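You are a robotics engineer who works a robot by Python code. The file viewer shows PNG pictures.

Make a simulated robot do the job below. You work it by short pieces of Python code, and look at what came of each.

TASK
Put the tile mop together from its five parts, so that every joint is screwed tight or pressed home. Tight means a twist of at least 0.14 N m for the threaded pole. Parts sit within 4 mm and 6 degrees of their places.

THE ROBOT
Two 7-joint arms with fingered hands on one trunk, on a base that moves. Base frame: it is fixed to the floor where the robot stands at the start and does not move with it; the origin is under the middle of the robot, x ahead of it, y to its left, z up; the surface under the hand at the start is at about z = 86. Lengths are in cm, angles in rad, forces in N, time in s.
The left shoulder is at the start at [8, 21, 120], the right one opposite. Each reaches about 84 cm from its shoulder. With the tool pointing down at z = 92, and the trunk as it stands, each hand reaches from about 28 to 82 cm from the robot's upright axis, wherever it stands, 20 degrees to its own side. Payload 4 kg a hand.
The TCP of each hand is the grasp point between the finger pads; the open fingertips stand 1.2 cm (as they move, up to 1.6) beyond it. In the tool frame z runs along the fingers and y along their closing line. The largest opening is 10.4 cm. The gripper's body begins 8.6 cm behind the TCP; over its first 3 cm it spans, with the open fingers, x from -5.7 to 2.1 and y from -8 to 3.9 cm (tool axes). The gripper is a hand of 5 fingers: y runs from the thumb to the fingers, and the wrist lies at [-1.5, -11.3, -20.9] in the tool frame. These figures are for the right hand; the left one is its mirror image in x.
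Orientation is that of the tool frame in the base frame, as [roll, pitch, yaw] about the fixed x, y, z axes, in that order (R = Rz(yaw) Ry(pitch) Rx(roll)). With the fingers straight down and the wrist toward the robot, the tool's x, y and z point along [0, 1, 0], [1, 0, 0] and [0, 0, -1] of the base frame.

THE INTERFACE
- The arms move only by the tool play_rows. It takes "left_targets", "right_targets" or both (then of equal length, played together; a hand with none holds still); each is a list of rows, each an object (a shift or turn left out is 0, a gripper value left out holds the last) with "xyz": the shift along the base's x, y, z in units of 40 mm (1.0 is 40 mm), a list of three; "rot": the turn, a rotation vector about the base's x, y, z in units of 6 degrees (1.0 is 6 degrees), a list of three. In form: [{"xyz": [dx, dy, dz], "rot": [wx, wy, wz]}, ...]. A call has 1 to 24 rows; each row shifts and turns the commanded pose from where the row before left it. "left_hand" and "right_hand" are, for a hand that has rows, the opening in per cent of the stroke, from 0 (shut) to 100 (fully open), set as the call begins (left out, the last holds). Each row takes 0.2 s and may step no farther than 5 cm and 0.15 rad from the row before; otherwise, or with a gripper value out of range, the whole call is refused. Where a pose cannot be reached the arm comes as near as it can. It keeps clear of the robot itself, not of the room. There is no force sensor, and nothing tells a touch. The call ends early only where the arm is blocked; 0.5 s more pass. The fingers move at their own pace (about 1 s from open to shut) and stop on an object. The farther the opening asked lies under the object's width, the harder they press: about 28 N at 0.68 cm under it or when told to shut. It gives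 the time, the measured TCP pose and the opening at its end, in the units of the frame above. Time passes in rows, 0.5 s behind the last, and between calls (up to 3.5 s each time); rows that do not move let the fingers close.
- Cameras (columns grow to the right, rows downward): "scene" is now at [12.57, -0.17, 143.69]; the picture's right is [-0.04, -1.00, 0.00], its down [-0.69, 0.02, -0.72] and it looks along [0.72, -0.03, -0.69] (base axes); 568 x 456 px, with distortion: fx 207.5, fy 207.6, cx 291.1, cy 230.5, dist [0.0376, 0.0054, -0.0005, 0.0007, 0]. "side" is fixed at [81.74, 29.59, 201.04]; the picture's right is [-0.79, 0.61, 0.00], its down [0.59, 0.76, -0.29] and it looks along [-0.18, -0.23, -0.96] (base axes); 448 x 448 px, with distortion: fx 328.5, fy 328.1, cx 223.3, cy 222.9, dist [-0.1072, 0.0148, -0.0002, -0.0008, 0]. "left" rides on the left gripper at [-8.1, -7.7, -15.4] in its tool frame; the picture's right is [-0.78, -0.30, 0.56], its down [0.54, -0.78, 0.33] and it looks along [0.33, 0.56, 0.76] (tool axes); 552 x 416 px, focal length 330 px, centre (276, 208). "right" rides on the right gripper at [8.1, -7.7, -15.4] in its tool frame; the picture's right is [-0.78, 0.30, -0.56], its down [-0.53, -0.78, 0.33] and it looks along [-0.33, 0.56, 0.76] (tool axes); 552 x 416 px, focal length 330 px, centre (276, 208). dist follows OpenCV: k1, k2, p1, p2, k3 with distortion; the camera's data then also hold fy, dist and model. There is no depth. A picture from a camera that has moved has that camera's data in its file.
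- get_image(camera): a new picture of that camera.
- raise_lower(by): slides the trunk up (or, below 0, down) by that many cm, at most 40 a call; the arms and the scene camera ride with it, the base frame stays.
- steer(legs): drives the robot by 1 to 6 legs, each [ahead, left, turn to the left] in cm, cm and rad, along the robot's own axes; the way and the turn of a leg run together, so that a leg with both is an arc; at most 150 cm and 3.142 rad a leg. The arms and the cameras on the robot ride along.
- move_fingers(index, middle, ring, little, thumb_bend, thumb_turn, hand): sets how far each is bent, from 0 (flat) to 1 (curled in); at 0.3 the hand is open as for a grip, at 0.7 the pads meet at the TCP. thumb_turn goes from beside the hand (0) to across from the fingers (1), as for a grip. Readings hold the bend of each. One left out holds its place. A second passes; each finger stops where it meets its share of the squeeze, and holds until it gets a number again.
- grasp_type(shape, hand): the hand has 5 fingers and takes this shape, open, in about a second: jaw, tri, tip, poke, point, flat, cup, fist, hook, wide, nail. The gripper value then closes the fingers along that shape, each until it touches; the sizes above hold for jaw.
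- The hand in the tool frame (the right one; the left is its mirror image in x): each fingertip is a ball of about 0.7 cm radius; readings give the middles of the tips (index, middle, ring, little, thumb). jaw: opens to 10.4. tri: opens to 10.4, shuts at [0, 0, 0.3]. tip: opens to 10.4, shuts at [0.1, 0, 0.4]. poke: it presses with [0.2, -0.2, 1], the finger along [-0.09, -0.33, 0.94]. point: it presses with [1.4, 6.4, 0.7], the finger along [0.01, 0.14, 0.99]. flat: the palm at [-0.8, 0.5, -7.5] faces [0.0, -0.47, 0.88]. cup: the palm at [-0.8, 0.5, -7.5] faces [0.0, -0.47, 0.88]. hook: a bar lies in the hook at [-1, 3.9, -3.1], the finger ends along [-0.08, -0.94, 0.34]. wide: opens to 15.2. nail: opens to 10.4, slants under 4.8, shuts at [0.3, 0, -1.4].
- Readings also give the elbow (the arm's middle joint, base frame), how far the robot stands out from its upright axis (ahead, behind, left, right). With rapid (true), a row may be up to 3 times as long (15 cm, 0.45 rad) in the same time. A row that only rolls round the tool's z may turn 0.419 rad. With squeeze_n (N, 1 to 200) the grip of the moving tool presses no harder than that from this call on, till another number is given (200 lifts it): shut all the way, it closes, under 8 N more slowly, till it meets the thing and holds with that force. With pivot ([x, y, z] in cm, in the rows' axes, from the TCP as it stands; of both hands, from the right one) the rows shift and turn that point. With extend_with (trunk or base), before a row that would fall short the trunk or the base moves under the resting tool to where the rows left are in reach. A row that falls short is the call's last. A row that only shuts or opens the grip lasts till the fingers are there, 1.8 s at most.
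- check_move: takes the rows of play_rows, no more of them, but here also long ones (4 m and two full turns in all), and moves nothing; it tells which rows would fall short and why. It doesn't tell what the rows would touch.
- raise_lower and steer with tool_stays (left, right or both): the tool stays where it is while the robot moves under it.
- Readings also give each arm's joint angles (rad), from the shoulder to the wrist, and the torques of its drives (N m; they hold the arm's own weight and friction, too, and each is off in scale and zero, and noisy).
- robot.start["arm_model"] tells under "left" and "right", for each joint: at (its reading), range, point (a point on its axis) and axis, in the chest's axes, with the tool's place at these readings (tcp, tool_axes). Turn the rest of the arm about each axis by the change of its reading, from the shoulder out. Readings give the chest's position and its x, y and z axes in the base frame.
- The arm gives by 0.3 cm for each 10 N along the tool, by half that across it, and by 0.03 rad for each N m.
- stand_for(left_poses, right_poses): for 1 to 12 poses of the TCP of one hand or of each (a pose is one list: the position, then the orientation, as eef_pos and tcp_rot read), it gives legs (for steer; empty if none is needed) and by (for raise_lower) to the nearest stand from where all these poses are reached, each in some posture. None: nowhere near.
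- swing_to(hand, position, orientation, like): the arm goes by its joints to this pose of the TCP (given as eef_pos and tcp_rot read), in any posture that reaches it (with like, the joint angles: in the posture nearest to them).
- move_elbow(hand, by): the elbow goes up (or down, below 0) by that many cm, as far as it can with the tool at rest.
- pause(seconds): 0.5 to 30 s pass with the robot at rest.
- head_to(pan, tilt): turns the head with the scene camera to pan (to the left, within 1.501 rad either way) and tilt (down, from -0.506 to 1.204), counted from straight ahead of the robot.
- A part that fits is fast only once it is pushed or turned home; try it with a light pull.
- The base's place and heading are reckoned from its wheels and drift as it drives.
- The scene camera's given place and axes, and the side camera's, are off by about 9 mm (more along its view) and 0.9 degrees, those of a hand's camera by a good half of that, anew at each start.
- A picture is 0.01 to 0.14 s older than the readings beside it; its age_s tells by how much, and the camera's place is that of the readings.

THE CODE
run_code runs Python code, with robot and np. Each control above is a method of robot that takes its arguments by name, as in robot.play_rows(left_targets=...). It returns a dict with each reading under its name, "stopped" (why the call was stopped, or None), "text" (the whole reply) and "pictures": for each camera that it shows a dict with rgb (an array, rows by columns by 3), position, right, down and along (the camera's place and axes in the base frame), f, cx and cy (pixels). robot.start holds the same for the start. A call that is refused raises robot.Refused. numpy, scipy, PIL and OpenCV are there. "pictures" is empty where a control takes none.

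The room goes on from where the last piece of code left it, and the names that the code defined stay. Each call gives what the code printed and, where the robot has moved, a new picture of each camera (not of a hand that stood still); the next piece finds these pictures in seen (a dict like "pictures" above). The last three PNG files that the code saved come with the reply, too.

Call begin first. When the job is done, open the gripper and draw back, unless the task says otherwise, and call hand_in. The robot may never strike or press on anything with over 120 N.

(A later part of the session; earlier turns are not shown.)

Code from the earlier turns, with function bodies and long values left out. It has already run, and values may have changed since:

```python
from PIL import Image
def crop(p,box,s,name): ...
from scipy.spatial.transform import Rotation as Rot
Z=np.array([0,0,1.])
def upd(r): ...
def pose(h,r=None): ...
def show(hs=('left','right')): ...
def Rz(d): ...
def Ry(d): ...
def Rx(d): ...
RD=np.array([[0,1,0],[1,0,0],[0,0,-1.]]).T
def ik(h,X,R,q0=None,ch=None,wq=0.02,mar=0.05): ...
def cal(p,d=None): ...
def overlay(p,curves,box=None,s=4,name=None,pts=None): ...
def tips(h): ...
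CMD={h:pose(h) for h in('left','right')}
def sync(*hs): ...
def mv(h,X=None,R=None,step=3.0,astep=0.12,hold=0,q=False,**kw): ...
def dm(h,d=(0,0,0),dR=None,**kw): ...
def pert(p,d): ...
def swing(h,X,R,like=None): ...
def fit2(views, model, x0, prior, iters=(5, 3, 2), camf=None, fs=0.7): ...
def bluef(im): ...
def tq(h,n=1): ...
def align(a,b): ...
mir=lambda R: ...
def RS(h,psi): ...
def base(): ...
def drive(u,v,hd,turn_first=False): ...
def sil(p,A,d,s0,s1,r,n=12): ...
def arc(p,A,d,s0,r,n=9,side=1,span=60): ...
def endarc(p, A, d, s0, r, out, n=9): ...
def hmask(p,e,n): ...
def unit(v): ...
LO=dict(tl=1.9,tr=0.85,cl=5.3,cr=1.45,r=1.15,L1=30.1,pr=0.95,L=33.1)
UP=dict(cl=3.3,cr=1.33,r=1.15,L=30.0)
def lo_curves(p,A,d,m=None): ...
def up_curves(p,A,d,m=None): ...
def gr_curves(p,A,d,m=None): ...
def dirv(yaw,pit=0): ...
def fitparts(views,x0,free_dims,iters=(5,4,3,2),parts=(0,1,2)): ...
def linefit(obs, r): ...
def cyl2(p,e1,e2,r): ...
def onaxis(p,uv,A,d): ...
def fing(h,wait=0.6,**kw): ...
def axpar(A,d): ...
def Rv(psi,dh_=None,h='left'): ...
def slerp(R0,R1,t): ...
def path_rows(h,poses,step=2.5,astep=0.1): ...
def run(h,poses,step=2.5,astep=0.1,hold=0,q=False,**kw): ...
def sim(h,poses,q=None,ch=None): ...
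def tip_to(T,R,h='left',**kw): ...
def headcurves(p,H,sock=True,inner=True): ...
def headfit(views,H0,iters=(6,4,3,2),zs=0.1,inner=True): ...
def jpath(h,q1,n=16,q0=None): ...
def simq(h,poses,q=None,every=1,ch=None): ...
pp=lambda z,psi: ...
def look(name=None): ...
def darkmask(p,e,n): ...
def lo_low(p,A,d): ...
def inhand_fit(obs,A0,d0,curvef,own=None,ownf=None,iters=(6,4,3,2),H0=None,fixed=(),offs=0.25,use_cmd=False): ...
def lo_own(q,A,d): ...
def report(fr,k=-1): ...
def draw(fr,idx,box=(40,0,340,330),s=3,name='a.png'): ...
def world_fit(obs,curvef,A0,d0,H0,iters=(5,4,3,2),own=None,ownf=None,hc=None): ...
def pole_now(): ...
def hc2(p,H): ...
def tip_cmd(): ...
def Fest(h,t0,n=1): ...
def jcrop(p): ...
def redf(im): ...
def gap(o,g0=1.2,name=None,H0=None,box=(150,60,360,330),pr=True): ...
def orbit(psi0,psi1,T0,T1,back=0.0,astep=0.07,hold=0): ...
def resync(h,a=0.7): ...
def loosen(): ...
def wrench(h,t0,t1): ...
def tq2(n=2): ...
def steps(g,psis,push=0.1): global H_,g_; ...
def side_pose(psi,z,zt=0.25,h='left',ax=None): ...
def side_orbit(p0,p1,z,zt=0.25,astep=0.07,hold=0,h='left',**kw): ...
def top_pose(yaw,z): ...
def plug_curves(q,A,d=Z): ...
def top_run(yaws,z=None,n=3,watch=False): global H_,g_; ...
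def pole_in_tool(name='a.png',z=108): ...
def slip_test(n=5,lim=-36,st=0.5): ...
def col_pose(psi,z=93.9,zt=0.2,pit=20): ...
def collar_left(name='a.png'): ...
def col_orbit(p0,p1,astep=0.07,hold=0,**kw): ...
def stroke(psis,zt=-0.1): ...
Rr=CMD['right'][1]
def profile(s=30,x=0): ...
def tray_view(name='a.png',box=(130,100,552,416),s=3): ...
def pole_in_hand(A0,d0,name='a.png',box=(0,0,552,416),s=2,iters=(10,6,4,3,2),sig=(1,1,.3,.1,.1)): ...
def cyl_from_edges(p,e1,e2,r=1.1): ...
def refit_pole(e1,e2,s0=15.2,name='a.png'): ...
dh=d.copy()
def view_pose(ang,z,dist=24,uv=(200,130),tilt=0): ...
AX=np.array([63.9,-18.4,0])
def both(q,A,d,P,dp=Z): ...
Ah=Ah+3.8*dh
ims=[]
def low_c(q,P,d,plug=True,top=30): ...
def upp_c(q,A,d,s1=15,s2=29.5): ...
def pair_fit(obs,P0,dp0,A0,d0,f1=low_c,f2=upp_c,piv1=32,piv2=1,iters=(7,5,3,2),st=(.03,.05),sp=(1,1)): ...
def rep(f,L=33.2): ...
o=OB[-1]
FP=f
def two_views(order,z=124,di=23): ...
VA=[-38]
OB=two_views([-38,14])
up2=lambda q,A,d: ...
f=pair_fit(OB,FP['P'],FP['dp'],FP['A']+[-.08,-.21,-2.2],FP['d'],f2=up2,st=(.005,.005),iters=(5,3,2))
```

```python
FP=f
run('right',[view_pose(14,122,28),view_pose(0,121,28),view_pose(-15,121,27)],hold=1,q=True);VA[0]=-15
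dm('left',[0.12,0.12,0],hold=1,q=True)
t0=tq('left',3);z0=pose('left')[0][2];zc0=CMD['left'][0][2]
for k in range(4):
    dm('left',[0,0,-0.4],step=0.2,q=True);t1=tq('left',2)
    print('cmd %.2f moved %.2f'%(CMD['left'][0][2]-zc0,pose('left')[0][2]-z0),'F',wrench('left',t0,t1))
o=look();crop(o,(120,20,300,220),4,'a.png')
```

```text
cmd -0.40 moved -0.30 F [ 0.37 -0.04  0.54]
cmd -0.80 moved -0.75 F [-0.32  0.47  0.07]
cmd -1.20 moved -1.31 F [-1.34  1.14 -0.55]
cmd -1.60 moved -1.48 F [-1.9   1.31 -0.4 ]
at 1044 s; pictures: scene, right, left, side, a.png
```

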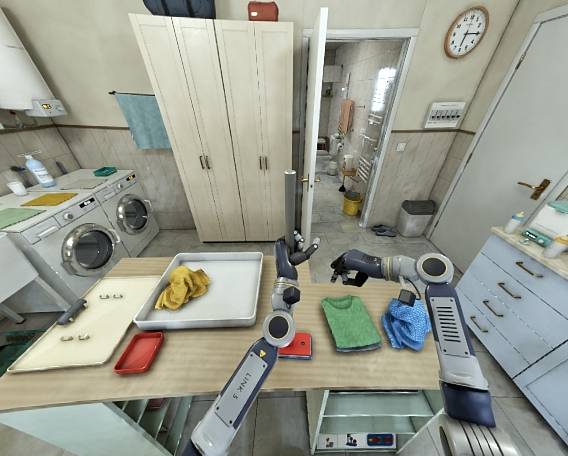

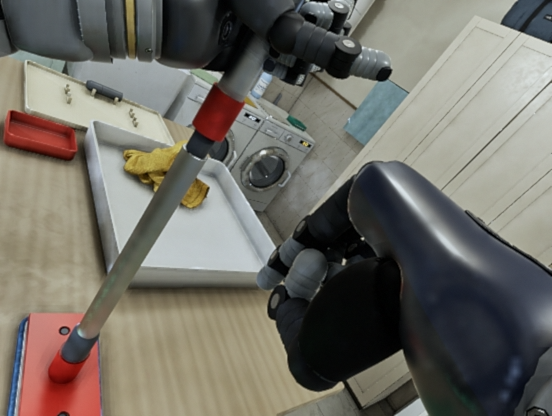

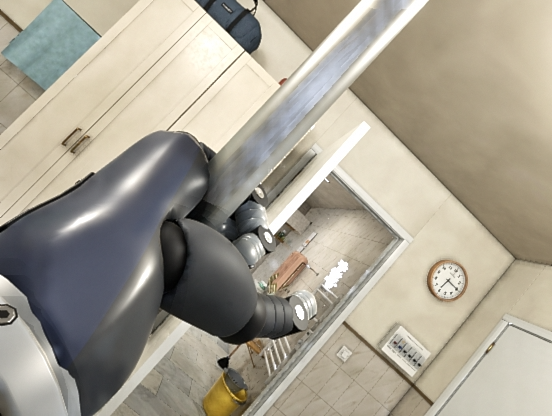

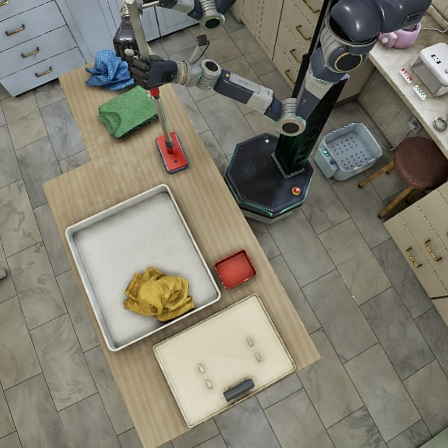

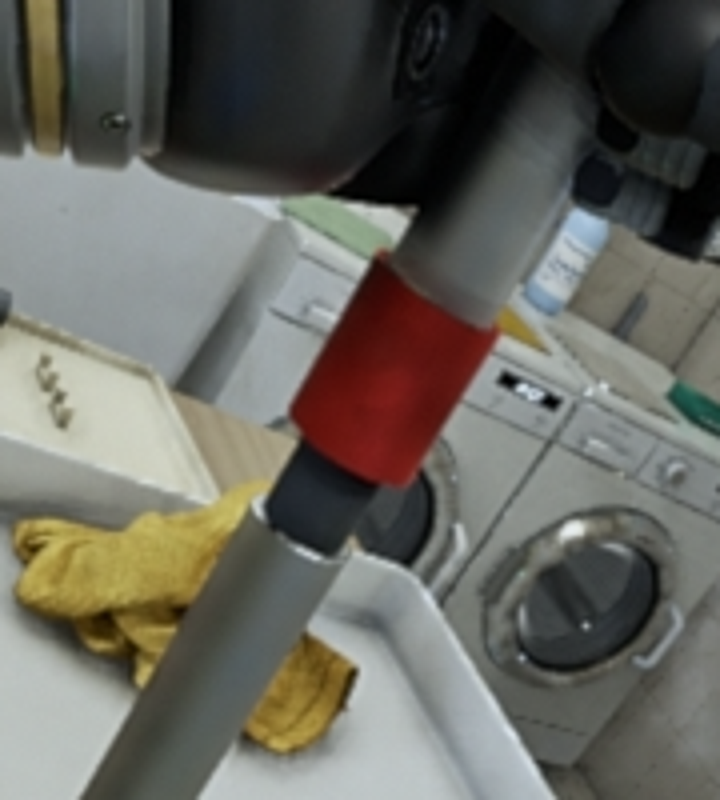

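```python
def cup_gap(g0,name=None):
    o=look();q=cal(o)
    def mod(x,i):
        P=FP['P']+x[:3];dp=unit(FP['dp']+[x[3],x[4],0]);A=P+dp*(30.1+g0+x[5])+[x[6],x[7],0]
        cs=sil(q,P,dp,7,29.5,1.1,24)+sil(q,P,dp,2.2,5.1,LO['cr'],4)+[arc(q,P,dp,1.9,1.38,7),arc(q,P,dp,5.9,1.15,7)]
        cs+=sil(q,A,dp,.1,3.3,UP['cr'],10)+[endarc(q,A,dp,0,UP['cr'],-1),arc(q,A,dp,3.4,UP['cr'])]
        return [(c,hmask,None,8) for c in cs]
    x,s,E=fit2([q],mod,np.zeros(8),lambda x:x/np.array([.2,.2,.1,.005,.005,1,.05,.05]),iters=(7,5,3,2))
    if name: overlay(q,[c[0] for c in mod(x,0)],(120,40,300,240),4,name)
    return g0+x[5],o
g,o=cup_gap(1.9);print(g);IM=[]
for k in range(8):
    dm('left',[0,0,-0.4],step=0.2,q=True);t1=tq('left',2);F=wrench('left',t0,t1)
    g,o=cup_gap(max(0,g-0.2));IM.append(np.array(Image.fromarray(o['rgb']).crop((150,50,270,200)).resize((360,450),Image.BICUBIC)))
    print('cmd %.2f moved %.2f'%(CMD['left'][0][2]-zc0,pose('left')[0][2]-z0),'F',F,'gap %.2f'%g)
    if F[2]<-22: break
while len(IM)%4: IM.append(IM[0]*0)
Image.fromarray(np.vstack([np.hstack(IM[i:i+4]) for i in range(0,len(IM),4)])).save('a.png');tips('left')
```

```text
1.9452622882093795
cmd -2.00 moved -1.78 F [-1.8   1.14 -0.3 ] gap 1.58
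cmd -2.40 moved -2.24 F [-0.89  0.87 -0.01] gap 1.27
cmd -2.80 moved -2.62 F [-1.74  1.55 -0.03] gap 0.89
cmd -3.20 moved -3.05 F [-0.32  1.76  0.01] gap 0.43
cmd -3.60 moved -3.39 F [-0.19  1.75 -0.  ] gap 0.10
cmd -4.00 moved -3.57 F [-1.05  2.61 -3.06] gap -0.03
left cmd [ 68.31 -23.34 130.89] err [-0.21 -0.2   0.7 ] [0.9  0.93 0.12]
cmd -4.40 moved -3.71 F [ -1.77   3.87 -11.25] gap -0.01
left cmd [ 68.31 -23.34 130.49] err [-0.06 -0.15  1.  ] [1.32 1.12 0.06]
cmd -4.80 moved -4.00 F [ -2.7    4.41 -16.08] gap -0.03
left fingers w 3.82 [[-0.4, -1.29, -4.7], [0.93, -0.71, -5.6], [2.31, -0.99, -5.89], [3.49, -1.2, -6.18], [-0.02, -2.91, 0.25]] [0.94, 0.99, 0.98, 0.97, 0.44, 1.0]
at 1057 s; pictures: scene, left, side, a.png
```

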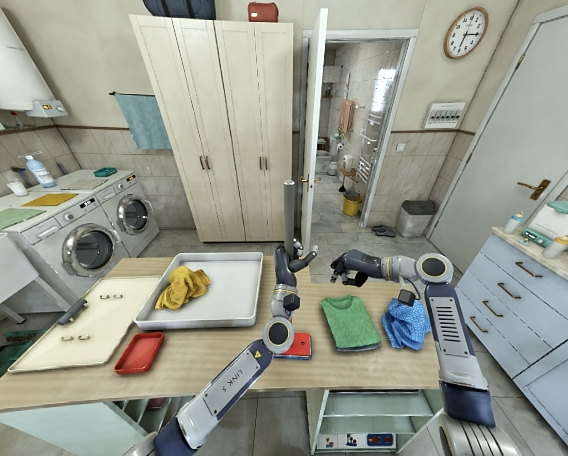

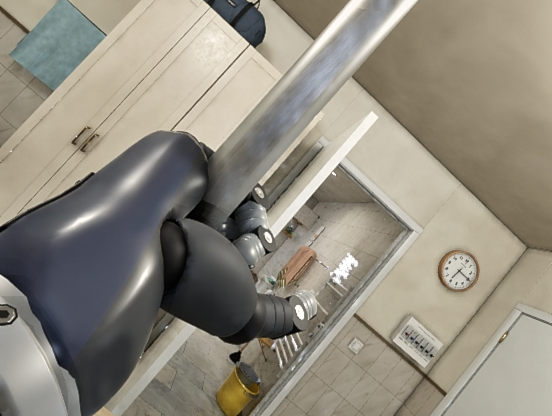

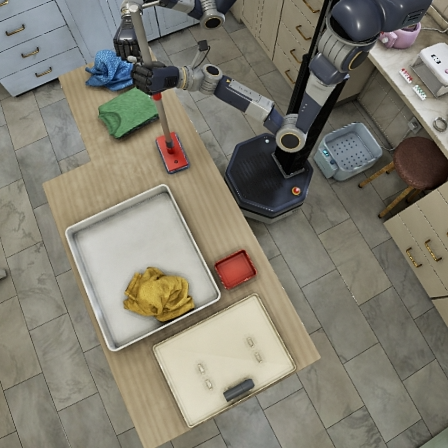

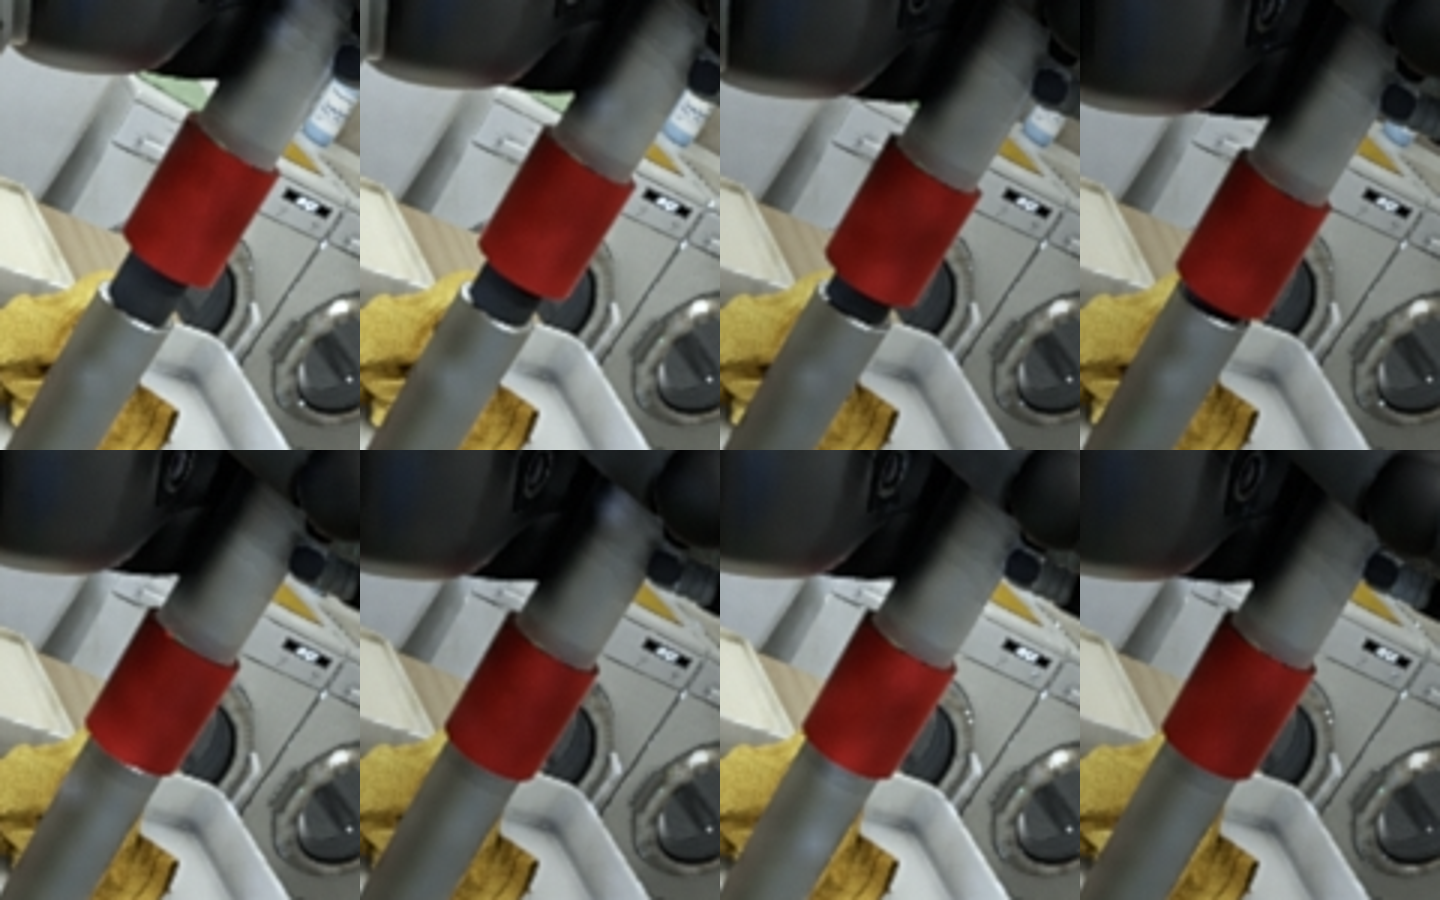

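```python
for k in range(3):
    dm('left',[0,0,-0.4],Rx(-0.35)@Ry(-0.3),step=0.2,q=True);t1=tq('left',2);F=wrench('left',t0,t1)
    g,o=cup_gap(0)
    print('cmd %.2f moved %.2f'%(CMD['left'][0][2]-zc0,pose('left')[0][2]-z0),'F',F,'gap %.2f'%g,np.degrees(Rot.from_matrix(pose('left')[1]@Rv(-42).T).as_rotvec()))
    if F[2]<-28: break
tips('left')
oA=o
zn=pose('left')[0][2]
X,R=CMD['left'];mv('left',[X[0],X[1],zn+0.15],Rv(-42),step=0.3,astep=0.005,hold=1)
oB=look();print(wrench('left',t0,tq('left',2)))
dm('left',[0,0,0.9],step=0.25,hold=2)
oC=look();print(wrench('left',t0,tq('left',2)))
Image.fromarray(np.hstack([np.array(Image.fromarray(o['rgb']).crop((0,40,280,416)).resize((560,752),Image.BICUBIC)) for o in(oA,oB,oC)])).save('a.png')
```

```text
left cmd [ 68.31 -23.34 130.09] err [-0.16 -0.08  1.03] [2.08 2.07 0.21]
cmd -5.20 moved -4.68 F [ -4.91   4.74 -18.76] gap -0.06 [2.15 2.3  0.41]
left cmd [ 68.31 -23.34 129.69] err [-0.09 -0.05  0.74] [2.83 3.04 0.7 ]
cmd -5.60 moved -4.85 F [ -2.93   2.96 -10.32] gap -0.06 [2.21 2.34 0.66]
left cmd [ 68.31 -23.34 129.29] err [-0.    0.05  1.16] [3.45 3.15 0.46]
cmd -6.00 moved -4.84 F [ -4.44   3.67 -14.22] gap -0.06 [2.29 2.52 0.7 ]
left fingers w 3.84 [[-0.4, -1.29, -4.7], [1.0, -0.67, -5.66], [2.49, -0.98, -6.15], [3.52, -1.26, -6.4], [-0.02, -2.91, 0.25]] [0.94, 1.0, 0.99, 0.98, 0.44, 1.0]
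left cmd [ 68.31 -23.34 130.59] err [-0.13  0.07  0.3 ] [2.48 2.75 0.59]
[0.16 0.92 2.55]
left cmd [ 68.31 -23.34 131.49] err [-0.08  0.06  0.54] [2.19 2.65 0.51]
[0.98 0.56 2.39]
at 1066 s; pictures: scene, left, side, a.png
```

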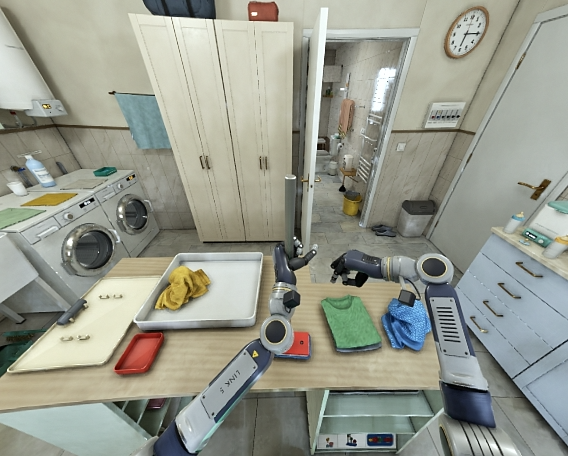

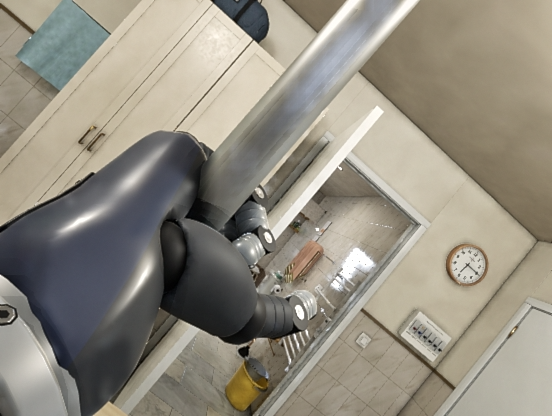

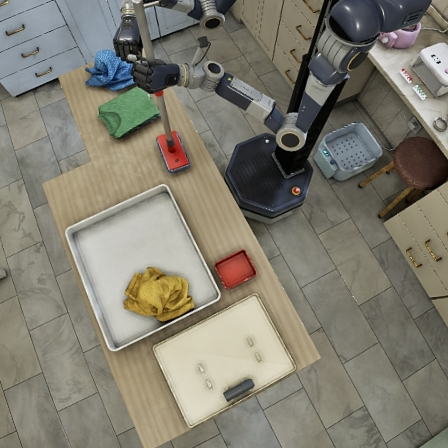

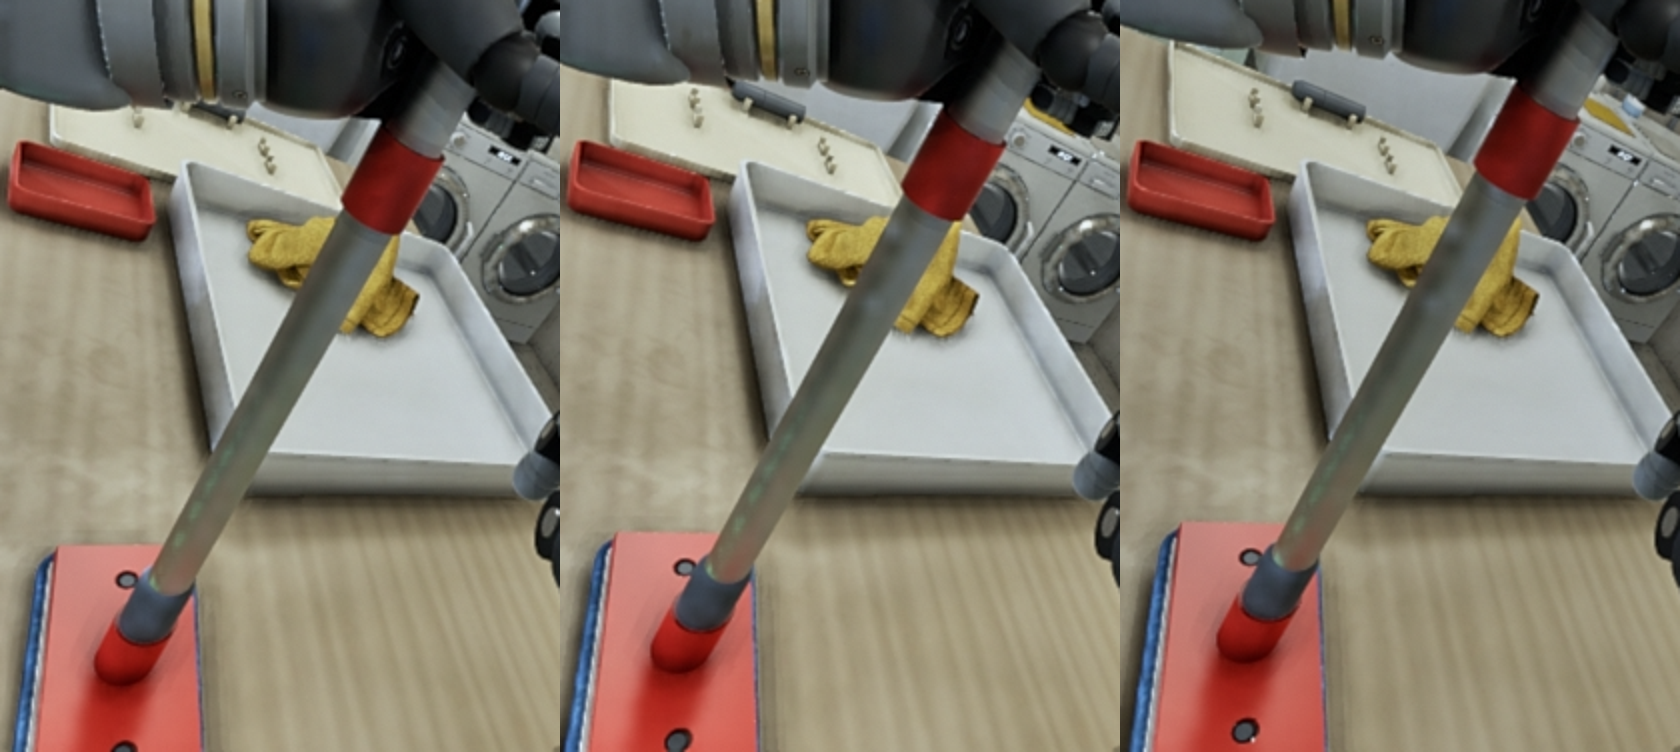

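```python
resync('left',1.0)
OB=two_views([-15,-38,10],z=121,di=29)
def low2(q,P,d): 
    cs=sil(q,P,d,7,29.5,1.1,24)+sil(q,P,d,2.2,5.1,LO['cr'],4)+[arc(q,P,d,1.9,1.38,7),arc(q,P,d,5.9,1.15,7)]
    return [(c,hmask,None,8) for c in cs]
up3=lambda q,A,d:[(c,hmask,None,8) for c in sil(q,A,d,.1,3.3,UP['cr'],10)+[endarc(q,A,d,0,UP['cr'],-1),arc(q,A,d,3.4,UP['cr'])]]
f=pair_fit(OB,FP['P']+[0,0,1.2],FP['dp'],FP['P']+[0,0,31.3],FP['dp'],f1=low2,f2=up3,st=(.03,.03),piv1=30,iters=(9,6,4,3,2));rep(f,30.1);print(f['P'])
draw(f,[0,1,2],(0,40,280,416),2,'a.png')
```

```text
top [ 62.85 -18.38 121.73] mouth [ 62.81 -18.46 121.6 ] mouth-top [-0.04 -0.08 -0.13] tilt low [-0.76 -0.59] tilt up [-0.5   0.63]
[ 63.25 -18.08  91.64]
at 1071 s; pictures: scene, right, side, a.png
```

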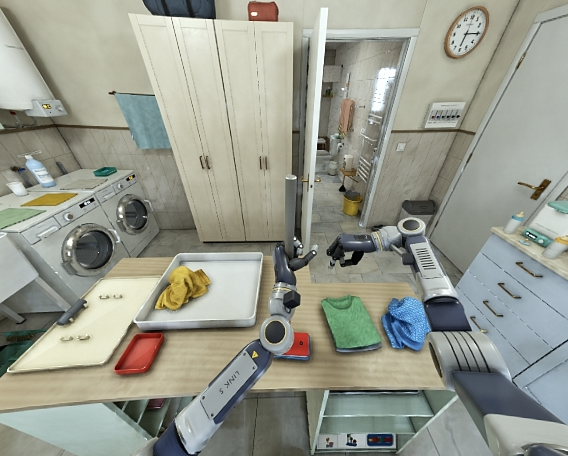

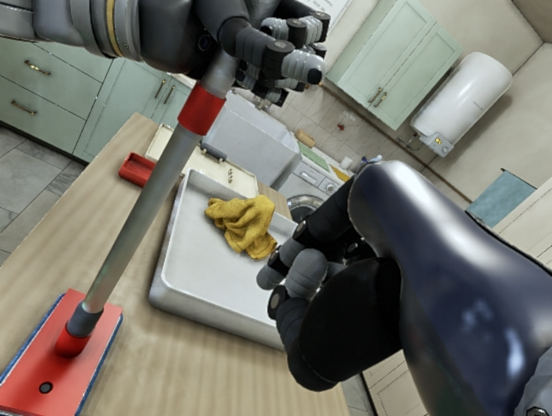

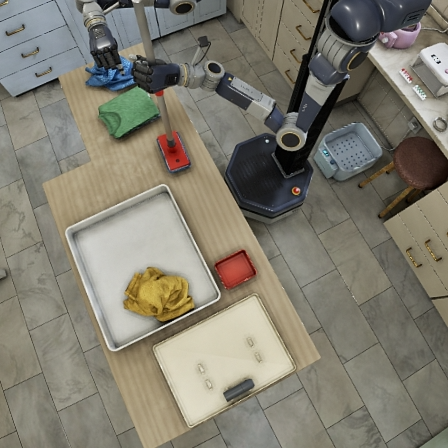

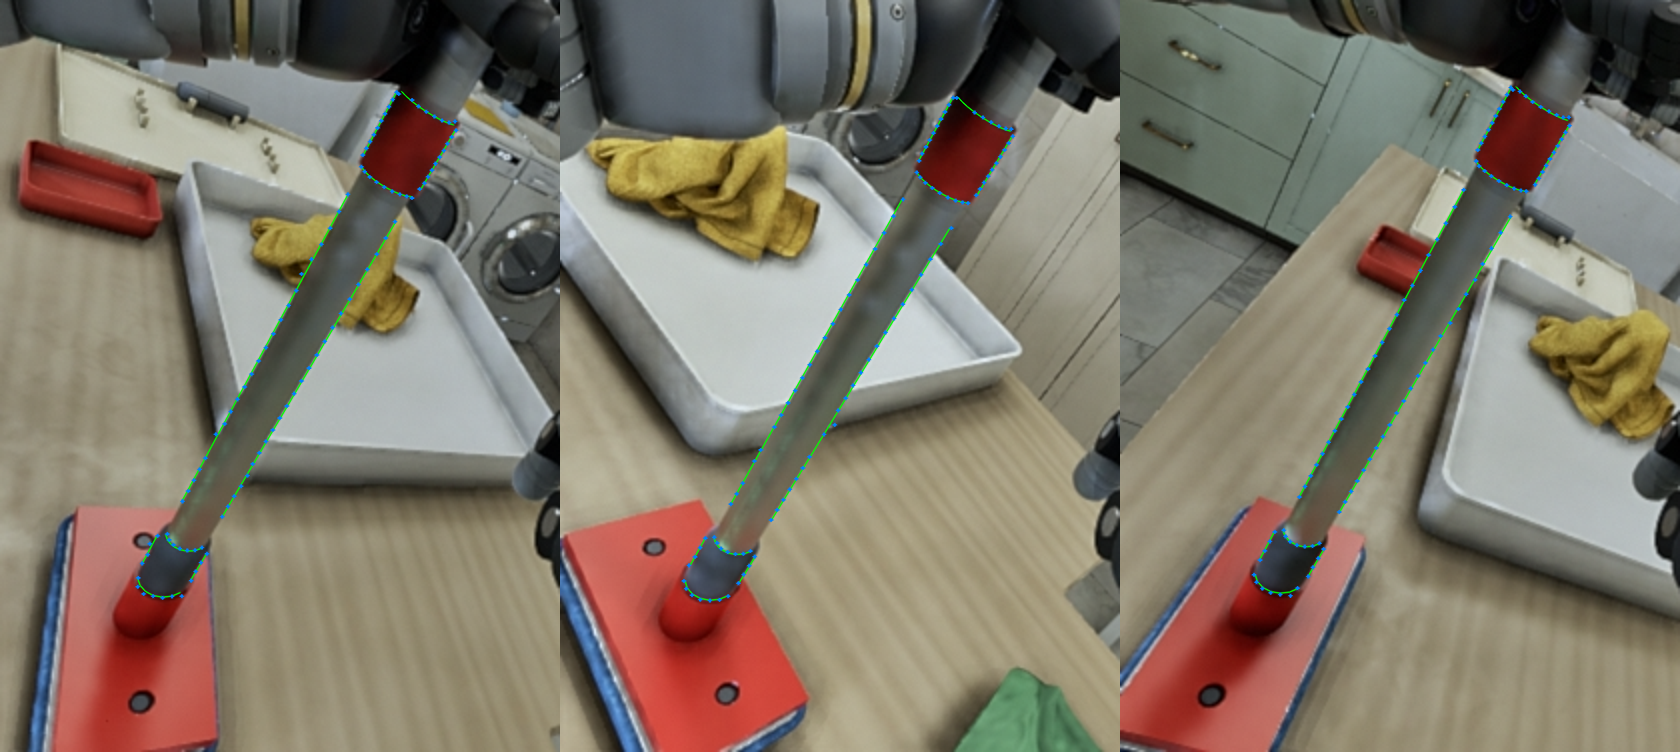

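```python
X,R=CMD['left'];Gp=f['P']+f['dp']*40
dR=align(f['dp'],unit(np.array([0.001,-0.002,1])))
mv('left',Gp+dR@(X-Gp)+[0.6,0,0],dR@R,astep=0.01,step=0.3,hold=2)
t0=tq('left',2)
for k in range(5):
    dm('left',[0,0,-0.6 if k<2 else -0.25],step=0.3,q=True);t1=tq('left',2);F=wrench('left',t0,t1);print(pose('left')[0],F)
    if F[2]<-4.5: break
OB=two_views([10,-35],z=121,di=29)
f=pair_fit(OB,np.r_[Gp[:2]+[0.6,0],90.05],Z,np.r_[Gp[:2]+[0.6,0],120.1],Z,f1=low2,f2=up3,st=(.03,.03),piv1=30,iters=(9,6,4,3,2));rep(f,30.1);print(f['P'])
draw(f,[0,1],(0,40,280,416),2,'a.png')
```

```text
left cmd [ 68.84 -23.28 131.98] err [-0.04 -0.   -0.09] [0.23 0.29 0.47]
[ 68.91 -23.15 131.24] [ 1.82 -0.59  0.73]
[ 68.94 -23.29 130.64] [-0.21  0.25  0.15]
[ 68.89 -23.16 130.46] [-0.79  0.56 -0.3 ]
[ 68.81 -23.12 130.4 ] [-2.2   0.36 -5.4 ]
top [ 63.33 -18.37 120.1 ] mouth [ 63.29 -18.48 120.09] mouth-top [-0.04 -0.11 -0.01] tilt low [ 0.05 -0.03] tilt up [0.15 1.21]
[ 63.31 -18.35  90.  ]
at 1081 s; pictures: scene, right, left, side, a.png
```

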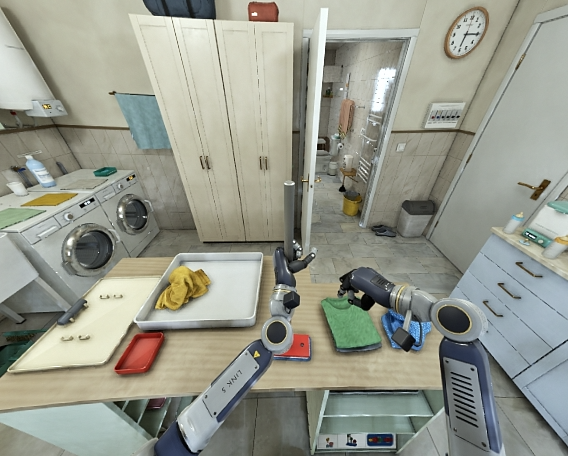

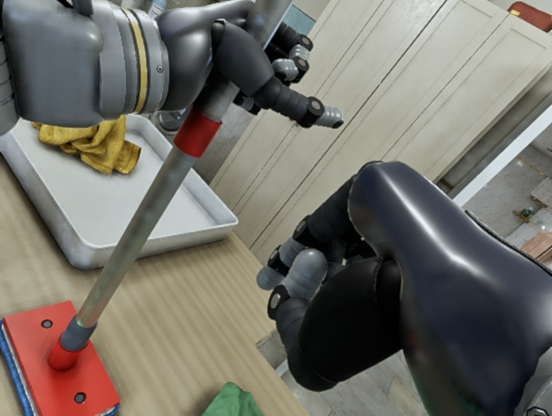

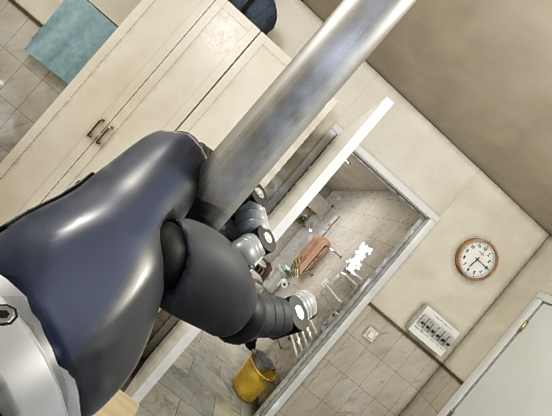

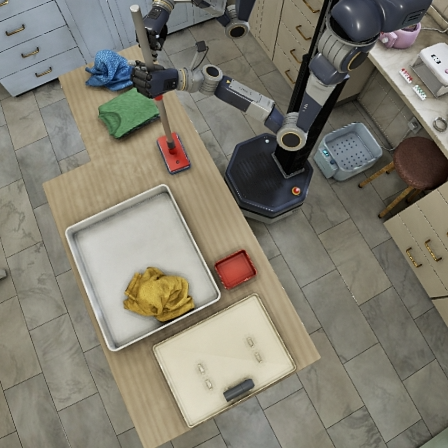

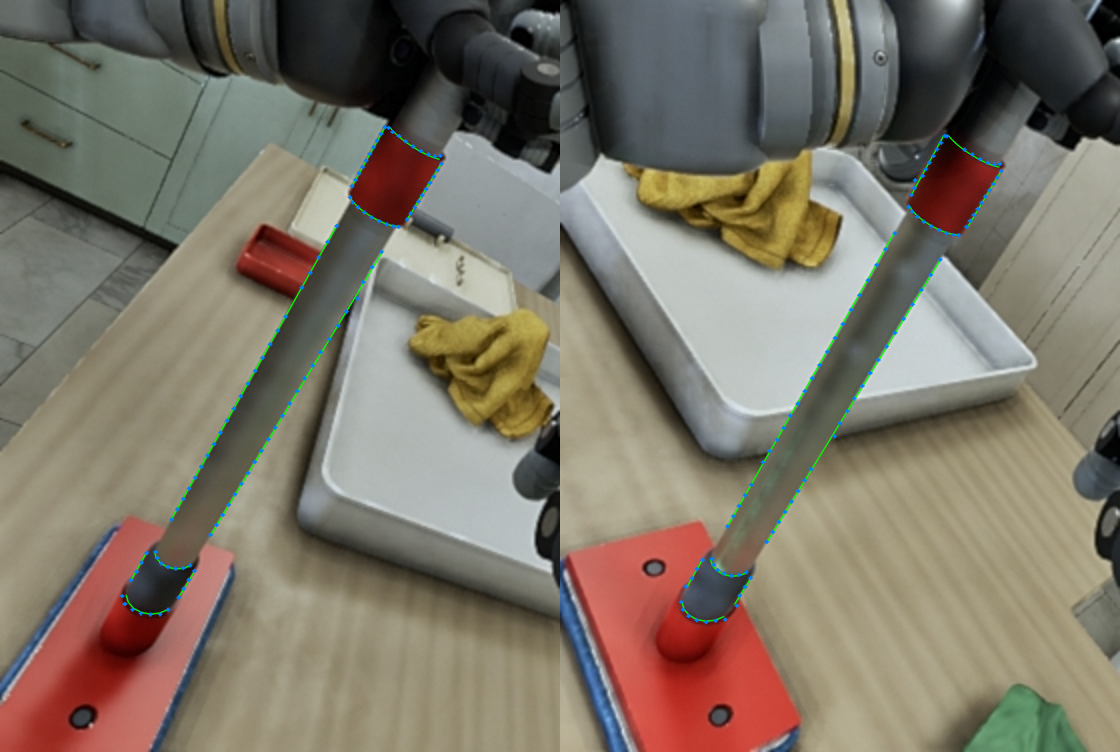

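```python
FP=f;AX=np.r_[f['P'][:2],0]
def mop_tilt(name=None):
    o=look();q=cal(o)
    def mod(x,i):
        P=FP['P']+x[:3];dp=unit(Z+[x[3],x[4],0]);return low2(q,P,dp)+up3(q,P+dp*(30.1+x[5]),dp)
    x,s,E=fit2([q],mod,np.zeros(6),lambda x:x/np.array([.2,.2,.1,.03,.03,.3]),iters=(9,6,3,2))
    if name: overlay(q,[c[0] for c in mod(x,0)],(0,0,360,416),2,name)
    print('shift',x[:3],'tilt',np.degrees(x[3:5]),'gap %.2f'%x[5]);return o
dm('left',[0,0,0.1],q=True)
fing('left',1.5,index=.88,middle=.88,ring=.88,little=.88);mop_tilt()
fing('left',1.0,thumb_bend=.36)
fing('left',1.5,index=.72,middle=.72,ring=.72,little=.72);mop_tilt()
fing('left',2.0,index=.40,middle=.40,ring=.40,little=.40);mop_tilt('a.png')
X,R=pose('left')
for z in(-4,0,4): print(R.T@(AX+[0,0,X[2]+z-1]-X))
```

```text
left fingers w 2.4 [[-0.45, -1.67, -3.25], [1.01, -1.36, -3.55], [2.43, -1.67, -3.9], [3.37, -1.44, -4.56], [-0.02, -2.91, 0.25]] [0.88, 0.88, 0.88, 0.88, 0.44, 1.0]
shift [-0.03 -0.   -0.  ] tilt [ 0.96 -0.03] gap -0.14
left fingers w 3.66 [[-0.45, -1.67, -3.25], [1.01, -1.36, -3.55], [2.43, -1.67, -3.9], [3.37, -1.44, -4.56], [0.04, -5.26, 0.31]] [0.88, 0.88, 0.88, 0.88, 0.34, 1.0]
left fingers w 3.96 [[-0.59, 0.19, 0.14], [1.11, 0.29, -0.04], [2.7, 0.27, -0.34], [3.86, 0.42, -1.43], [-0.01, -5.19, 0.34]] [0.72, 0.72, 0.72, 0.72, 0.34, 0.99]
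shift [-0.02 -0.02 -0.01] tilt [ 0.95 -0.01] gap -0.14
left fingers w 8.36 [[-0.6, 4.57, 0.41], [1.05, 4.53, 0.43], [2.67, 4.7, 0.04], [4.17, 4.49, -1.38], [-0.09, -5.2, 0.29]] [0.4, 0.4, 0.4, 0.42, 0.34, 0.98]
shift [-0.01 -0.03 -0.  ] tilt [0.98 0.04] gap -0.16
[ 3.46 -1.92 -8.01]
[-0.17 -0.33 -7.46]
[-3.79  1.27 -6.91]
at 1092 s; pictures: scene, left, side, a.png
```

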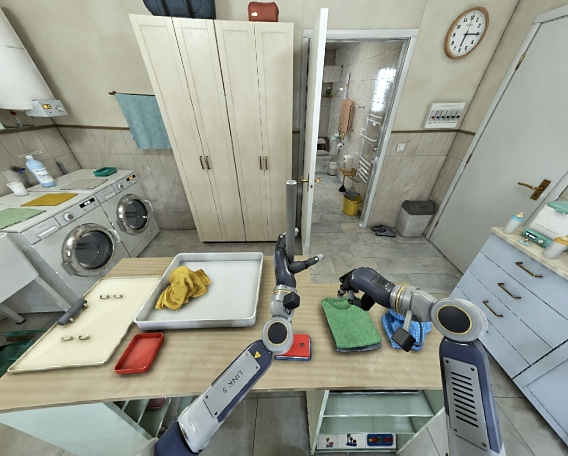

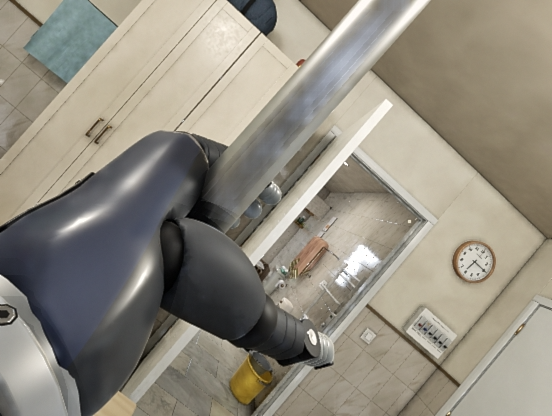

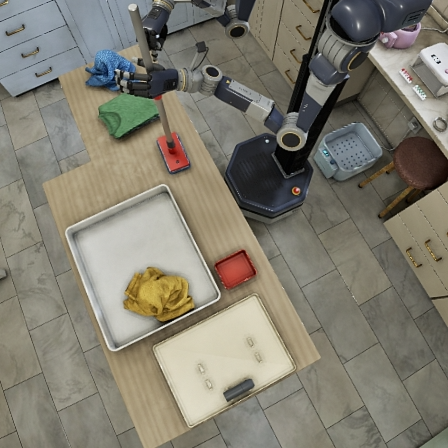

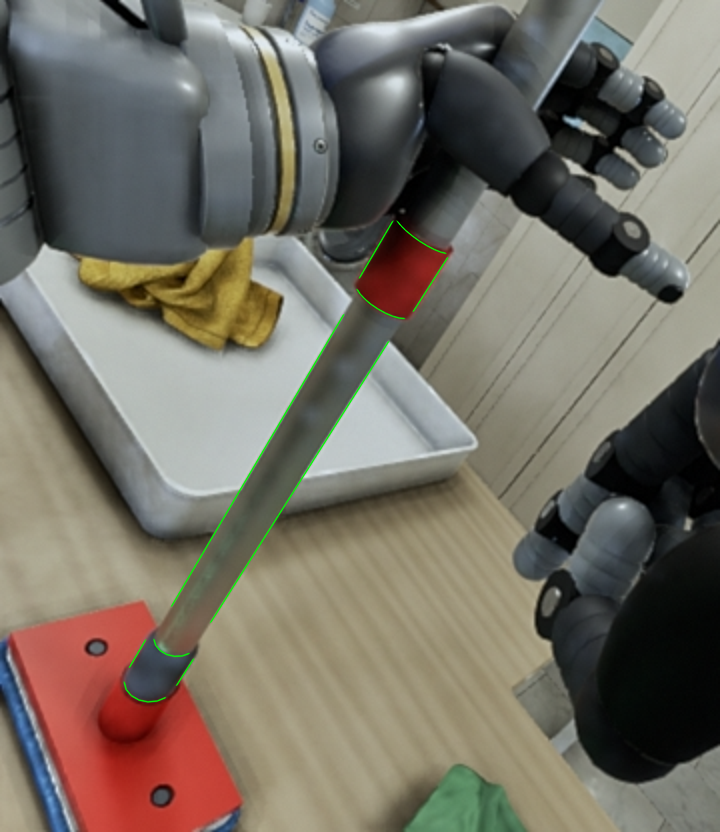

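```python
resync('left',0.7)
X,R=CMD['left'];b=unit(np.r_[R[:2,2],0]);print(b)
mv('left',X-b*1.5,R,step=0.2,hold=2);mop_tilt()
mv('left',X-b*6,R,step=0.8,hold=1);mop_tilt()
mv('left',X-b*14,R,step=1.2,hold=1);mop_tilt('a.png')
```

```text
[ 0.72 -0.69  0.  ]
left cmd [ 67.8  -22.18 130.29] err [-0.11 -0.04 -0.21] [-0.01  0.06  0.11]
shift [-0.04 -0.03 -0.01] tilt [0.74 0.44] gap -0.14
left cmd [ 64.55 -19.07 130.29] err [ 0.01 -0.05 -0.1 ] [0.13 0.14 0.15]
shift [-0.01 -0.01  0.01] tilt [0.2  0.06] gap -0.04
left cmd [ 58.77 -13.54 130.29] err [-0.18  0.04  0.19] [-0.04  0.11  0.05]
shift [ 0.01 -0.01  0.02] tilt [-0.04 -0.12] gap 0.02
at 1098 s; pictures: scene, left, side, a.png
```

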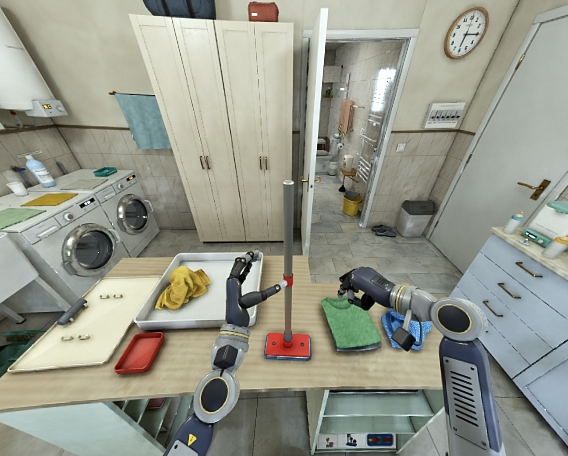

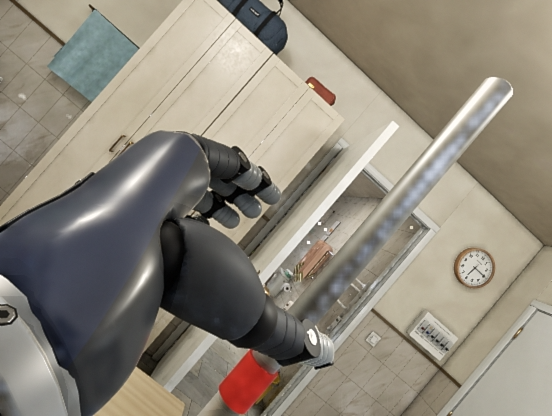

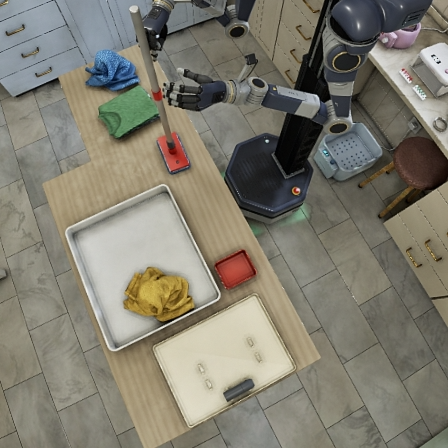

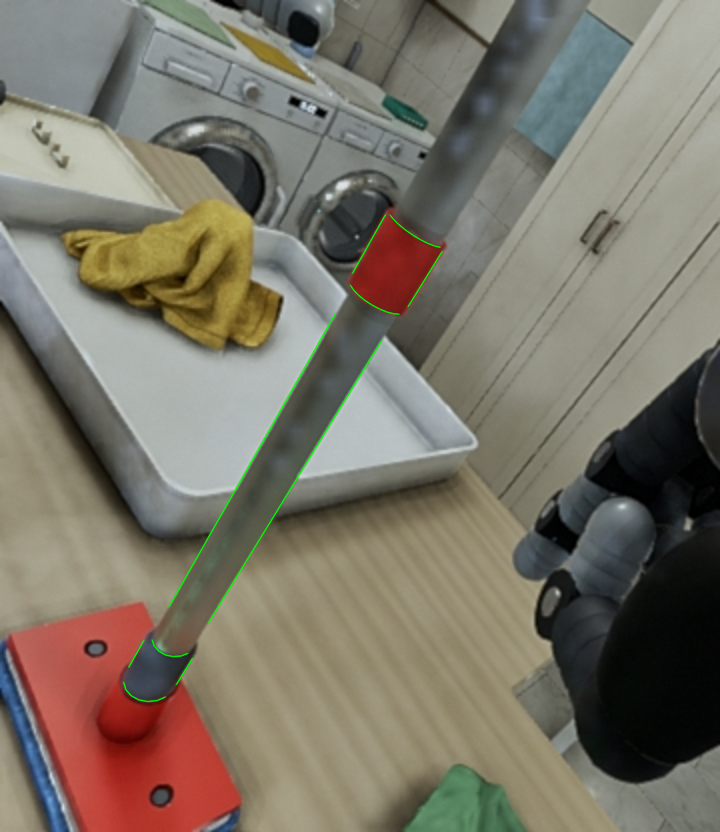

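```python
X,R=CMD['left']
mv('left',[53,2,130],R,step=2.5,q=True)
run('right',[(np.array([52,-36,122.]),Rz(-25)@Rr),(np.array([44,-31,127.]),Rr)],q=True)
mv('left',[54,12,128],Rz(-57)@RD,step=2.5,astep=0.1)
upd(robot.grasp_type(shape='tri',hand='left'))
show()
```

```text
left cmd [ 53.   2. 130.] err [  4.43 -12.29   0.61] [0.47 0.8  0.63]
left cmd [ 54.  12. 128.] err [  3.87 -15.61   0.97] [-33.34  -4.8   19.26]
left pos [ 57.9   -3.57 129.01] x [ 0.64  0.7  -0.32] y [ 0.75 -0.48  0.45] z [ 0.17 -0.53 -0.83] w 10.34 
   q [-1.854, -1.154, 1.92, 1.939, 1.707, -0.93, -0.077] tq [0.45, -8.2, 4.39, 1.28, 0.52, 1.03, 0.02] elb [ 24.08  28.25 127.13] bend [0.3, 0.3, 0.92, 0.94, 0.33, 0.97]
right pos [ 44.07 -31.12 127.13] x [-0.97  0.22  0.08] y [0.23 0.82 0.52] z [ 0.05  0.52 -0.85] w 0.03 
   q [0.843, 0.494, -0.426, 2.14, 1.682, -1.857, -0.517] tq [-0.08, 6.31, 0.97, 1.2, 0.52, 1.07, -0.02] elb [ 27.01 -50.25 112.7 ] bend [0.71, 0.93, 0.95, 0.96, 1.0, 1.0]
t 1108.9 chest [ 10.83 -19.38 140.1 ] hd 0.009000000000000008
at 1109 s; pictures: scene, right, left, side
```

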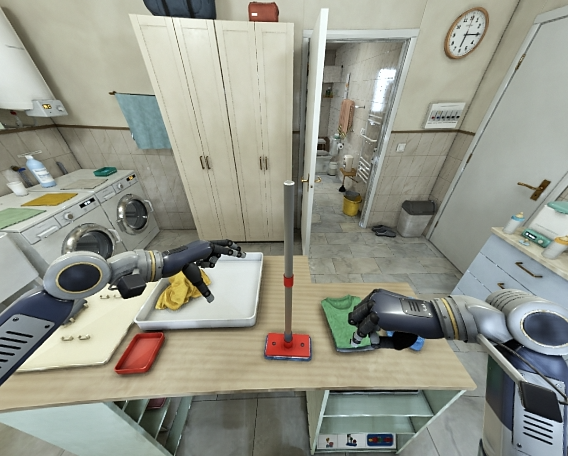

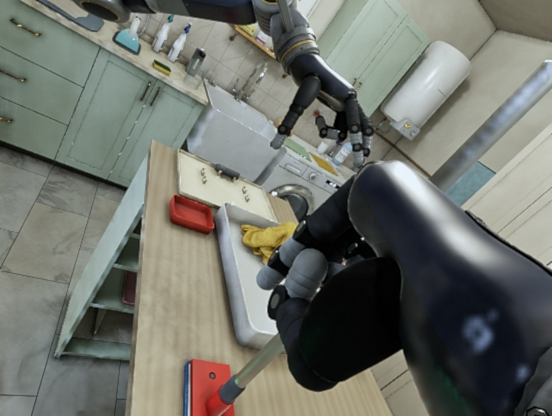

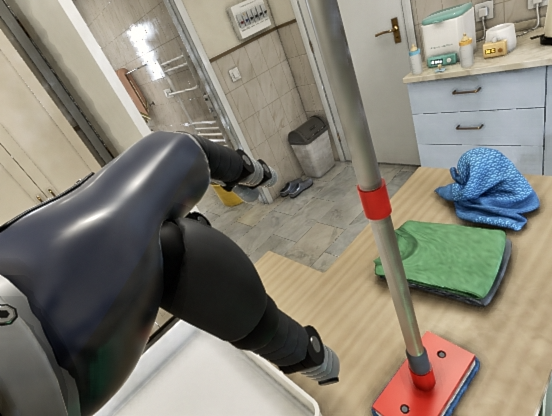

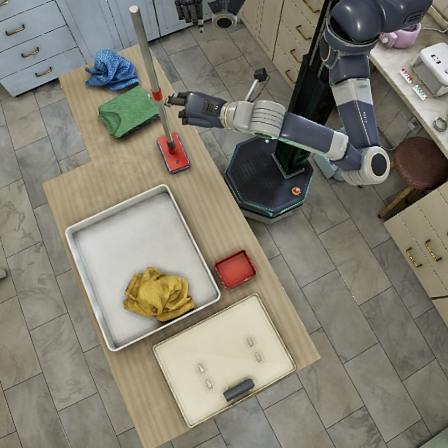

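```python
sync()
_mv0,_run0=mv,run
class Short(Exception): pass
def _chk(h,lim):
    X1,R1=pose(h);X,R=CMD[h]
    if np.linalg.norm(X1-X)>lim or np.linalg.norm(Rot.from_matrix(R1@R.T).as_rotvec())>0.1:
        sync(h);show([h]);raise Short('fell short')
def mv(h,X=None,R=None,lim=1.5,**kw):
    r=_mv0(h,X,R,**kw);_chk(h,lim)
    if r['stopped']: raise Short('stopped')
    return r
def run(h,poses,lim=1.5,**kw):
    r=_run0(h,poses,**kw);_chk(h,lim)
    if r['stopped']: raise Short('stopped')
    return r
drive(8,14,0.5)
bu,bv,bh=base()
Xs=np.array([bu+44,bv+30,124.])
q,e=ik('left',Xs,Rz(-57)@RD,[1.21,1.1,-0.871,1.731,1.67,-1.745,-0.511]);print(q,e)
swing('left',Xs,Rz(-57)@RD,q)
```

```text
base [ 8.3 13.5  0.3]
[ 1.17  1.14 -0.92  1.68  1.56 -1.71 -0.63] 3.474990536833555e-06
Traceback (most recent call last):
  File "code144", line 21, in <module>
    swing('left',Xs,Rz(-57)@RD,q)
    ~~~~~^^^^^^^^^^^^^^^^^^^^^^^^
  File "code19", line 5, in swing
    r=upd(robot.swing_to(**kw));CMD[h]=(np.array(X,float),R)
          ~~~~~~~~~~~~~~^^^^^^
Refused: it found no way there; nothing moved
at 1112 s; pictures: scene, right, left, side
```

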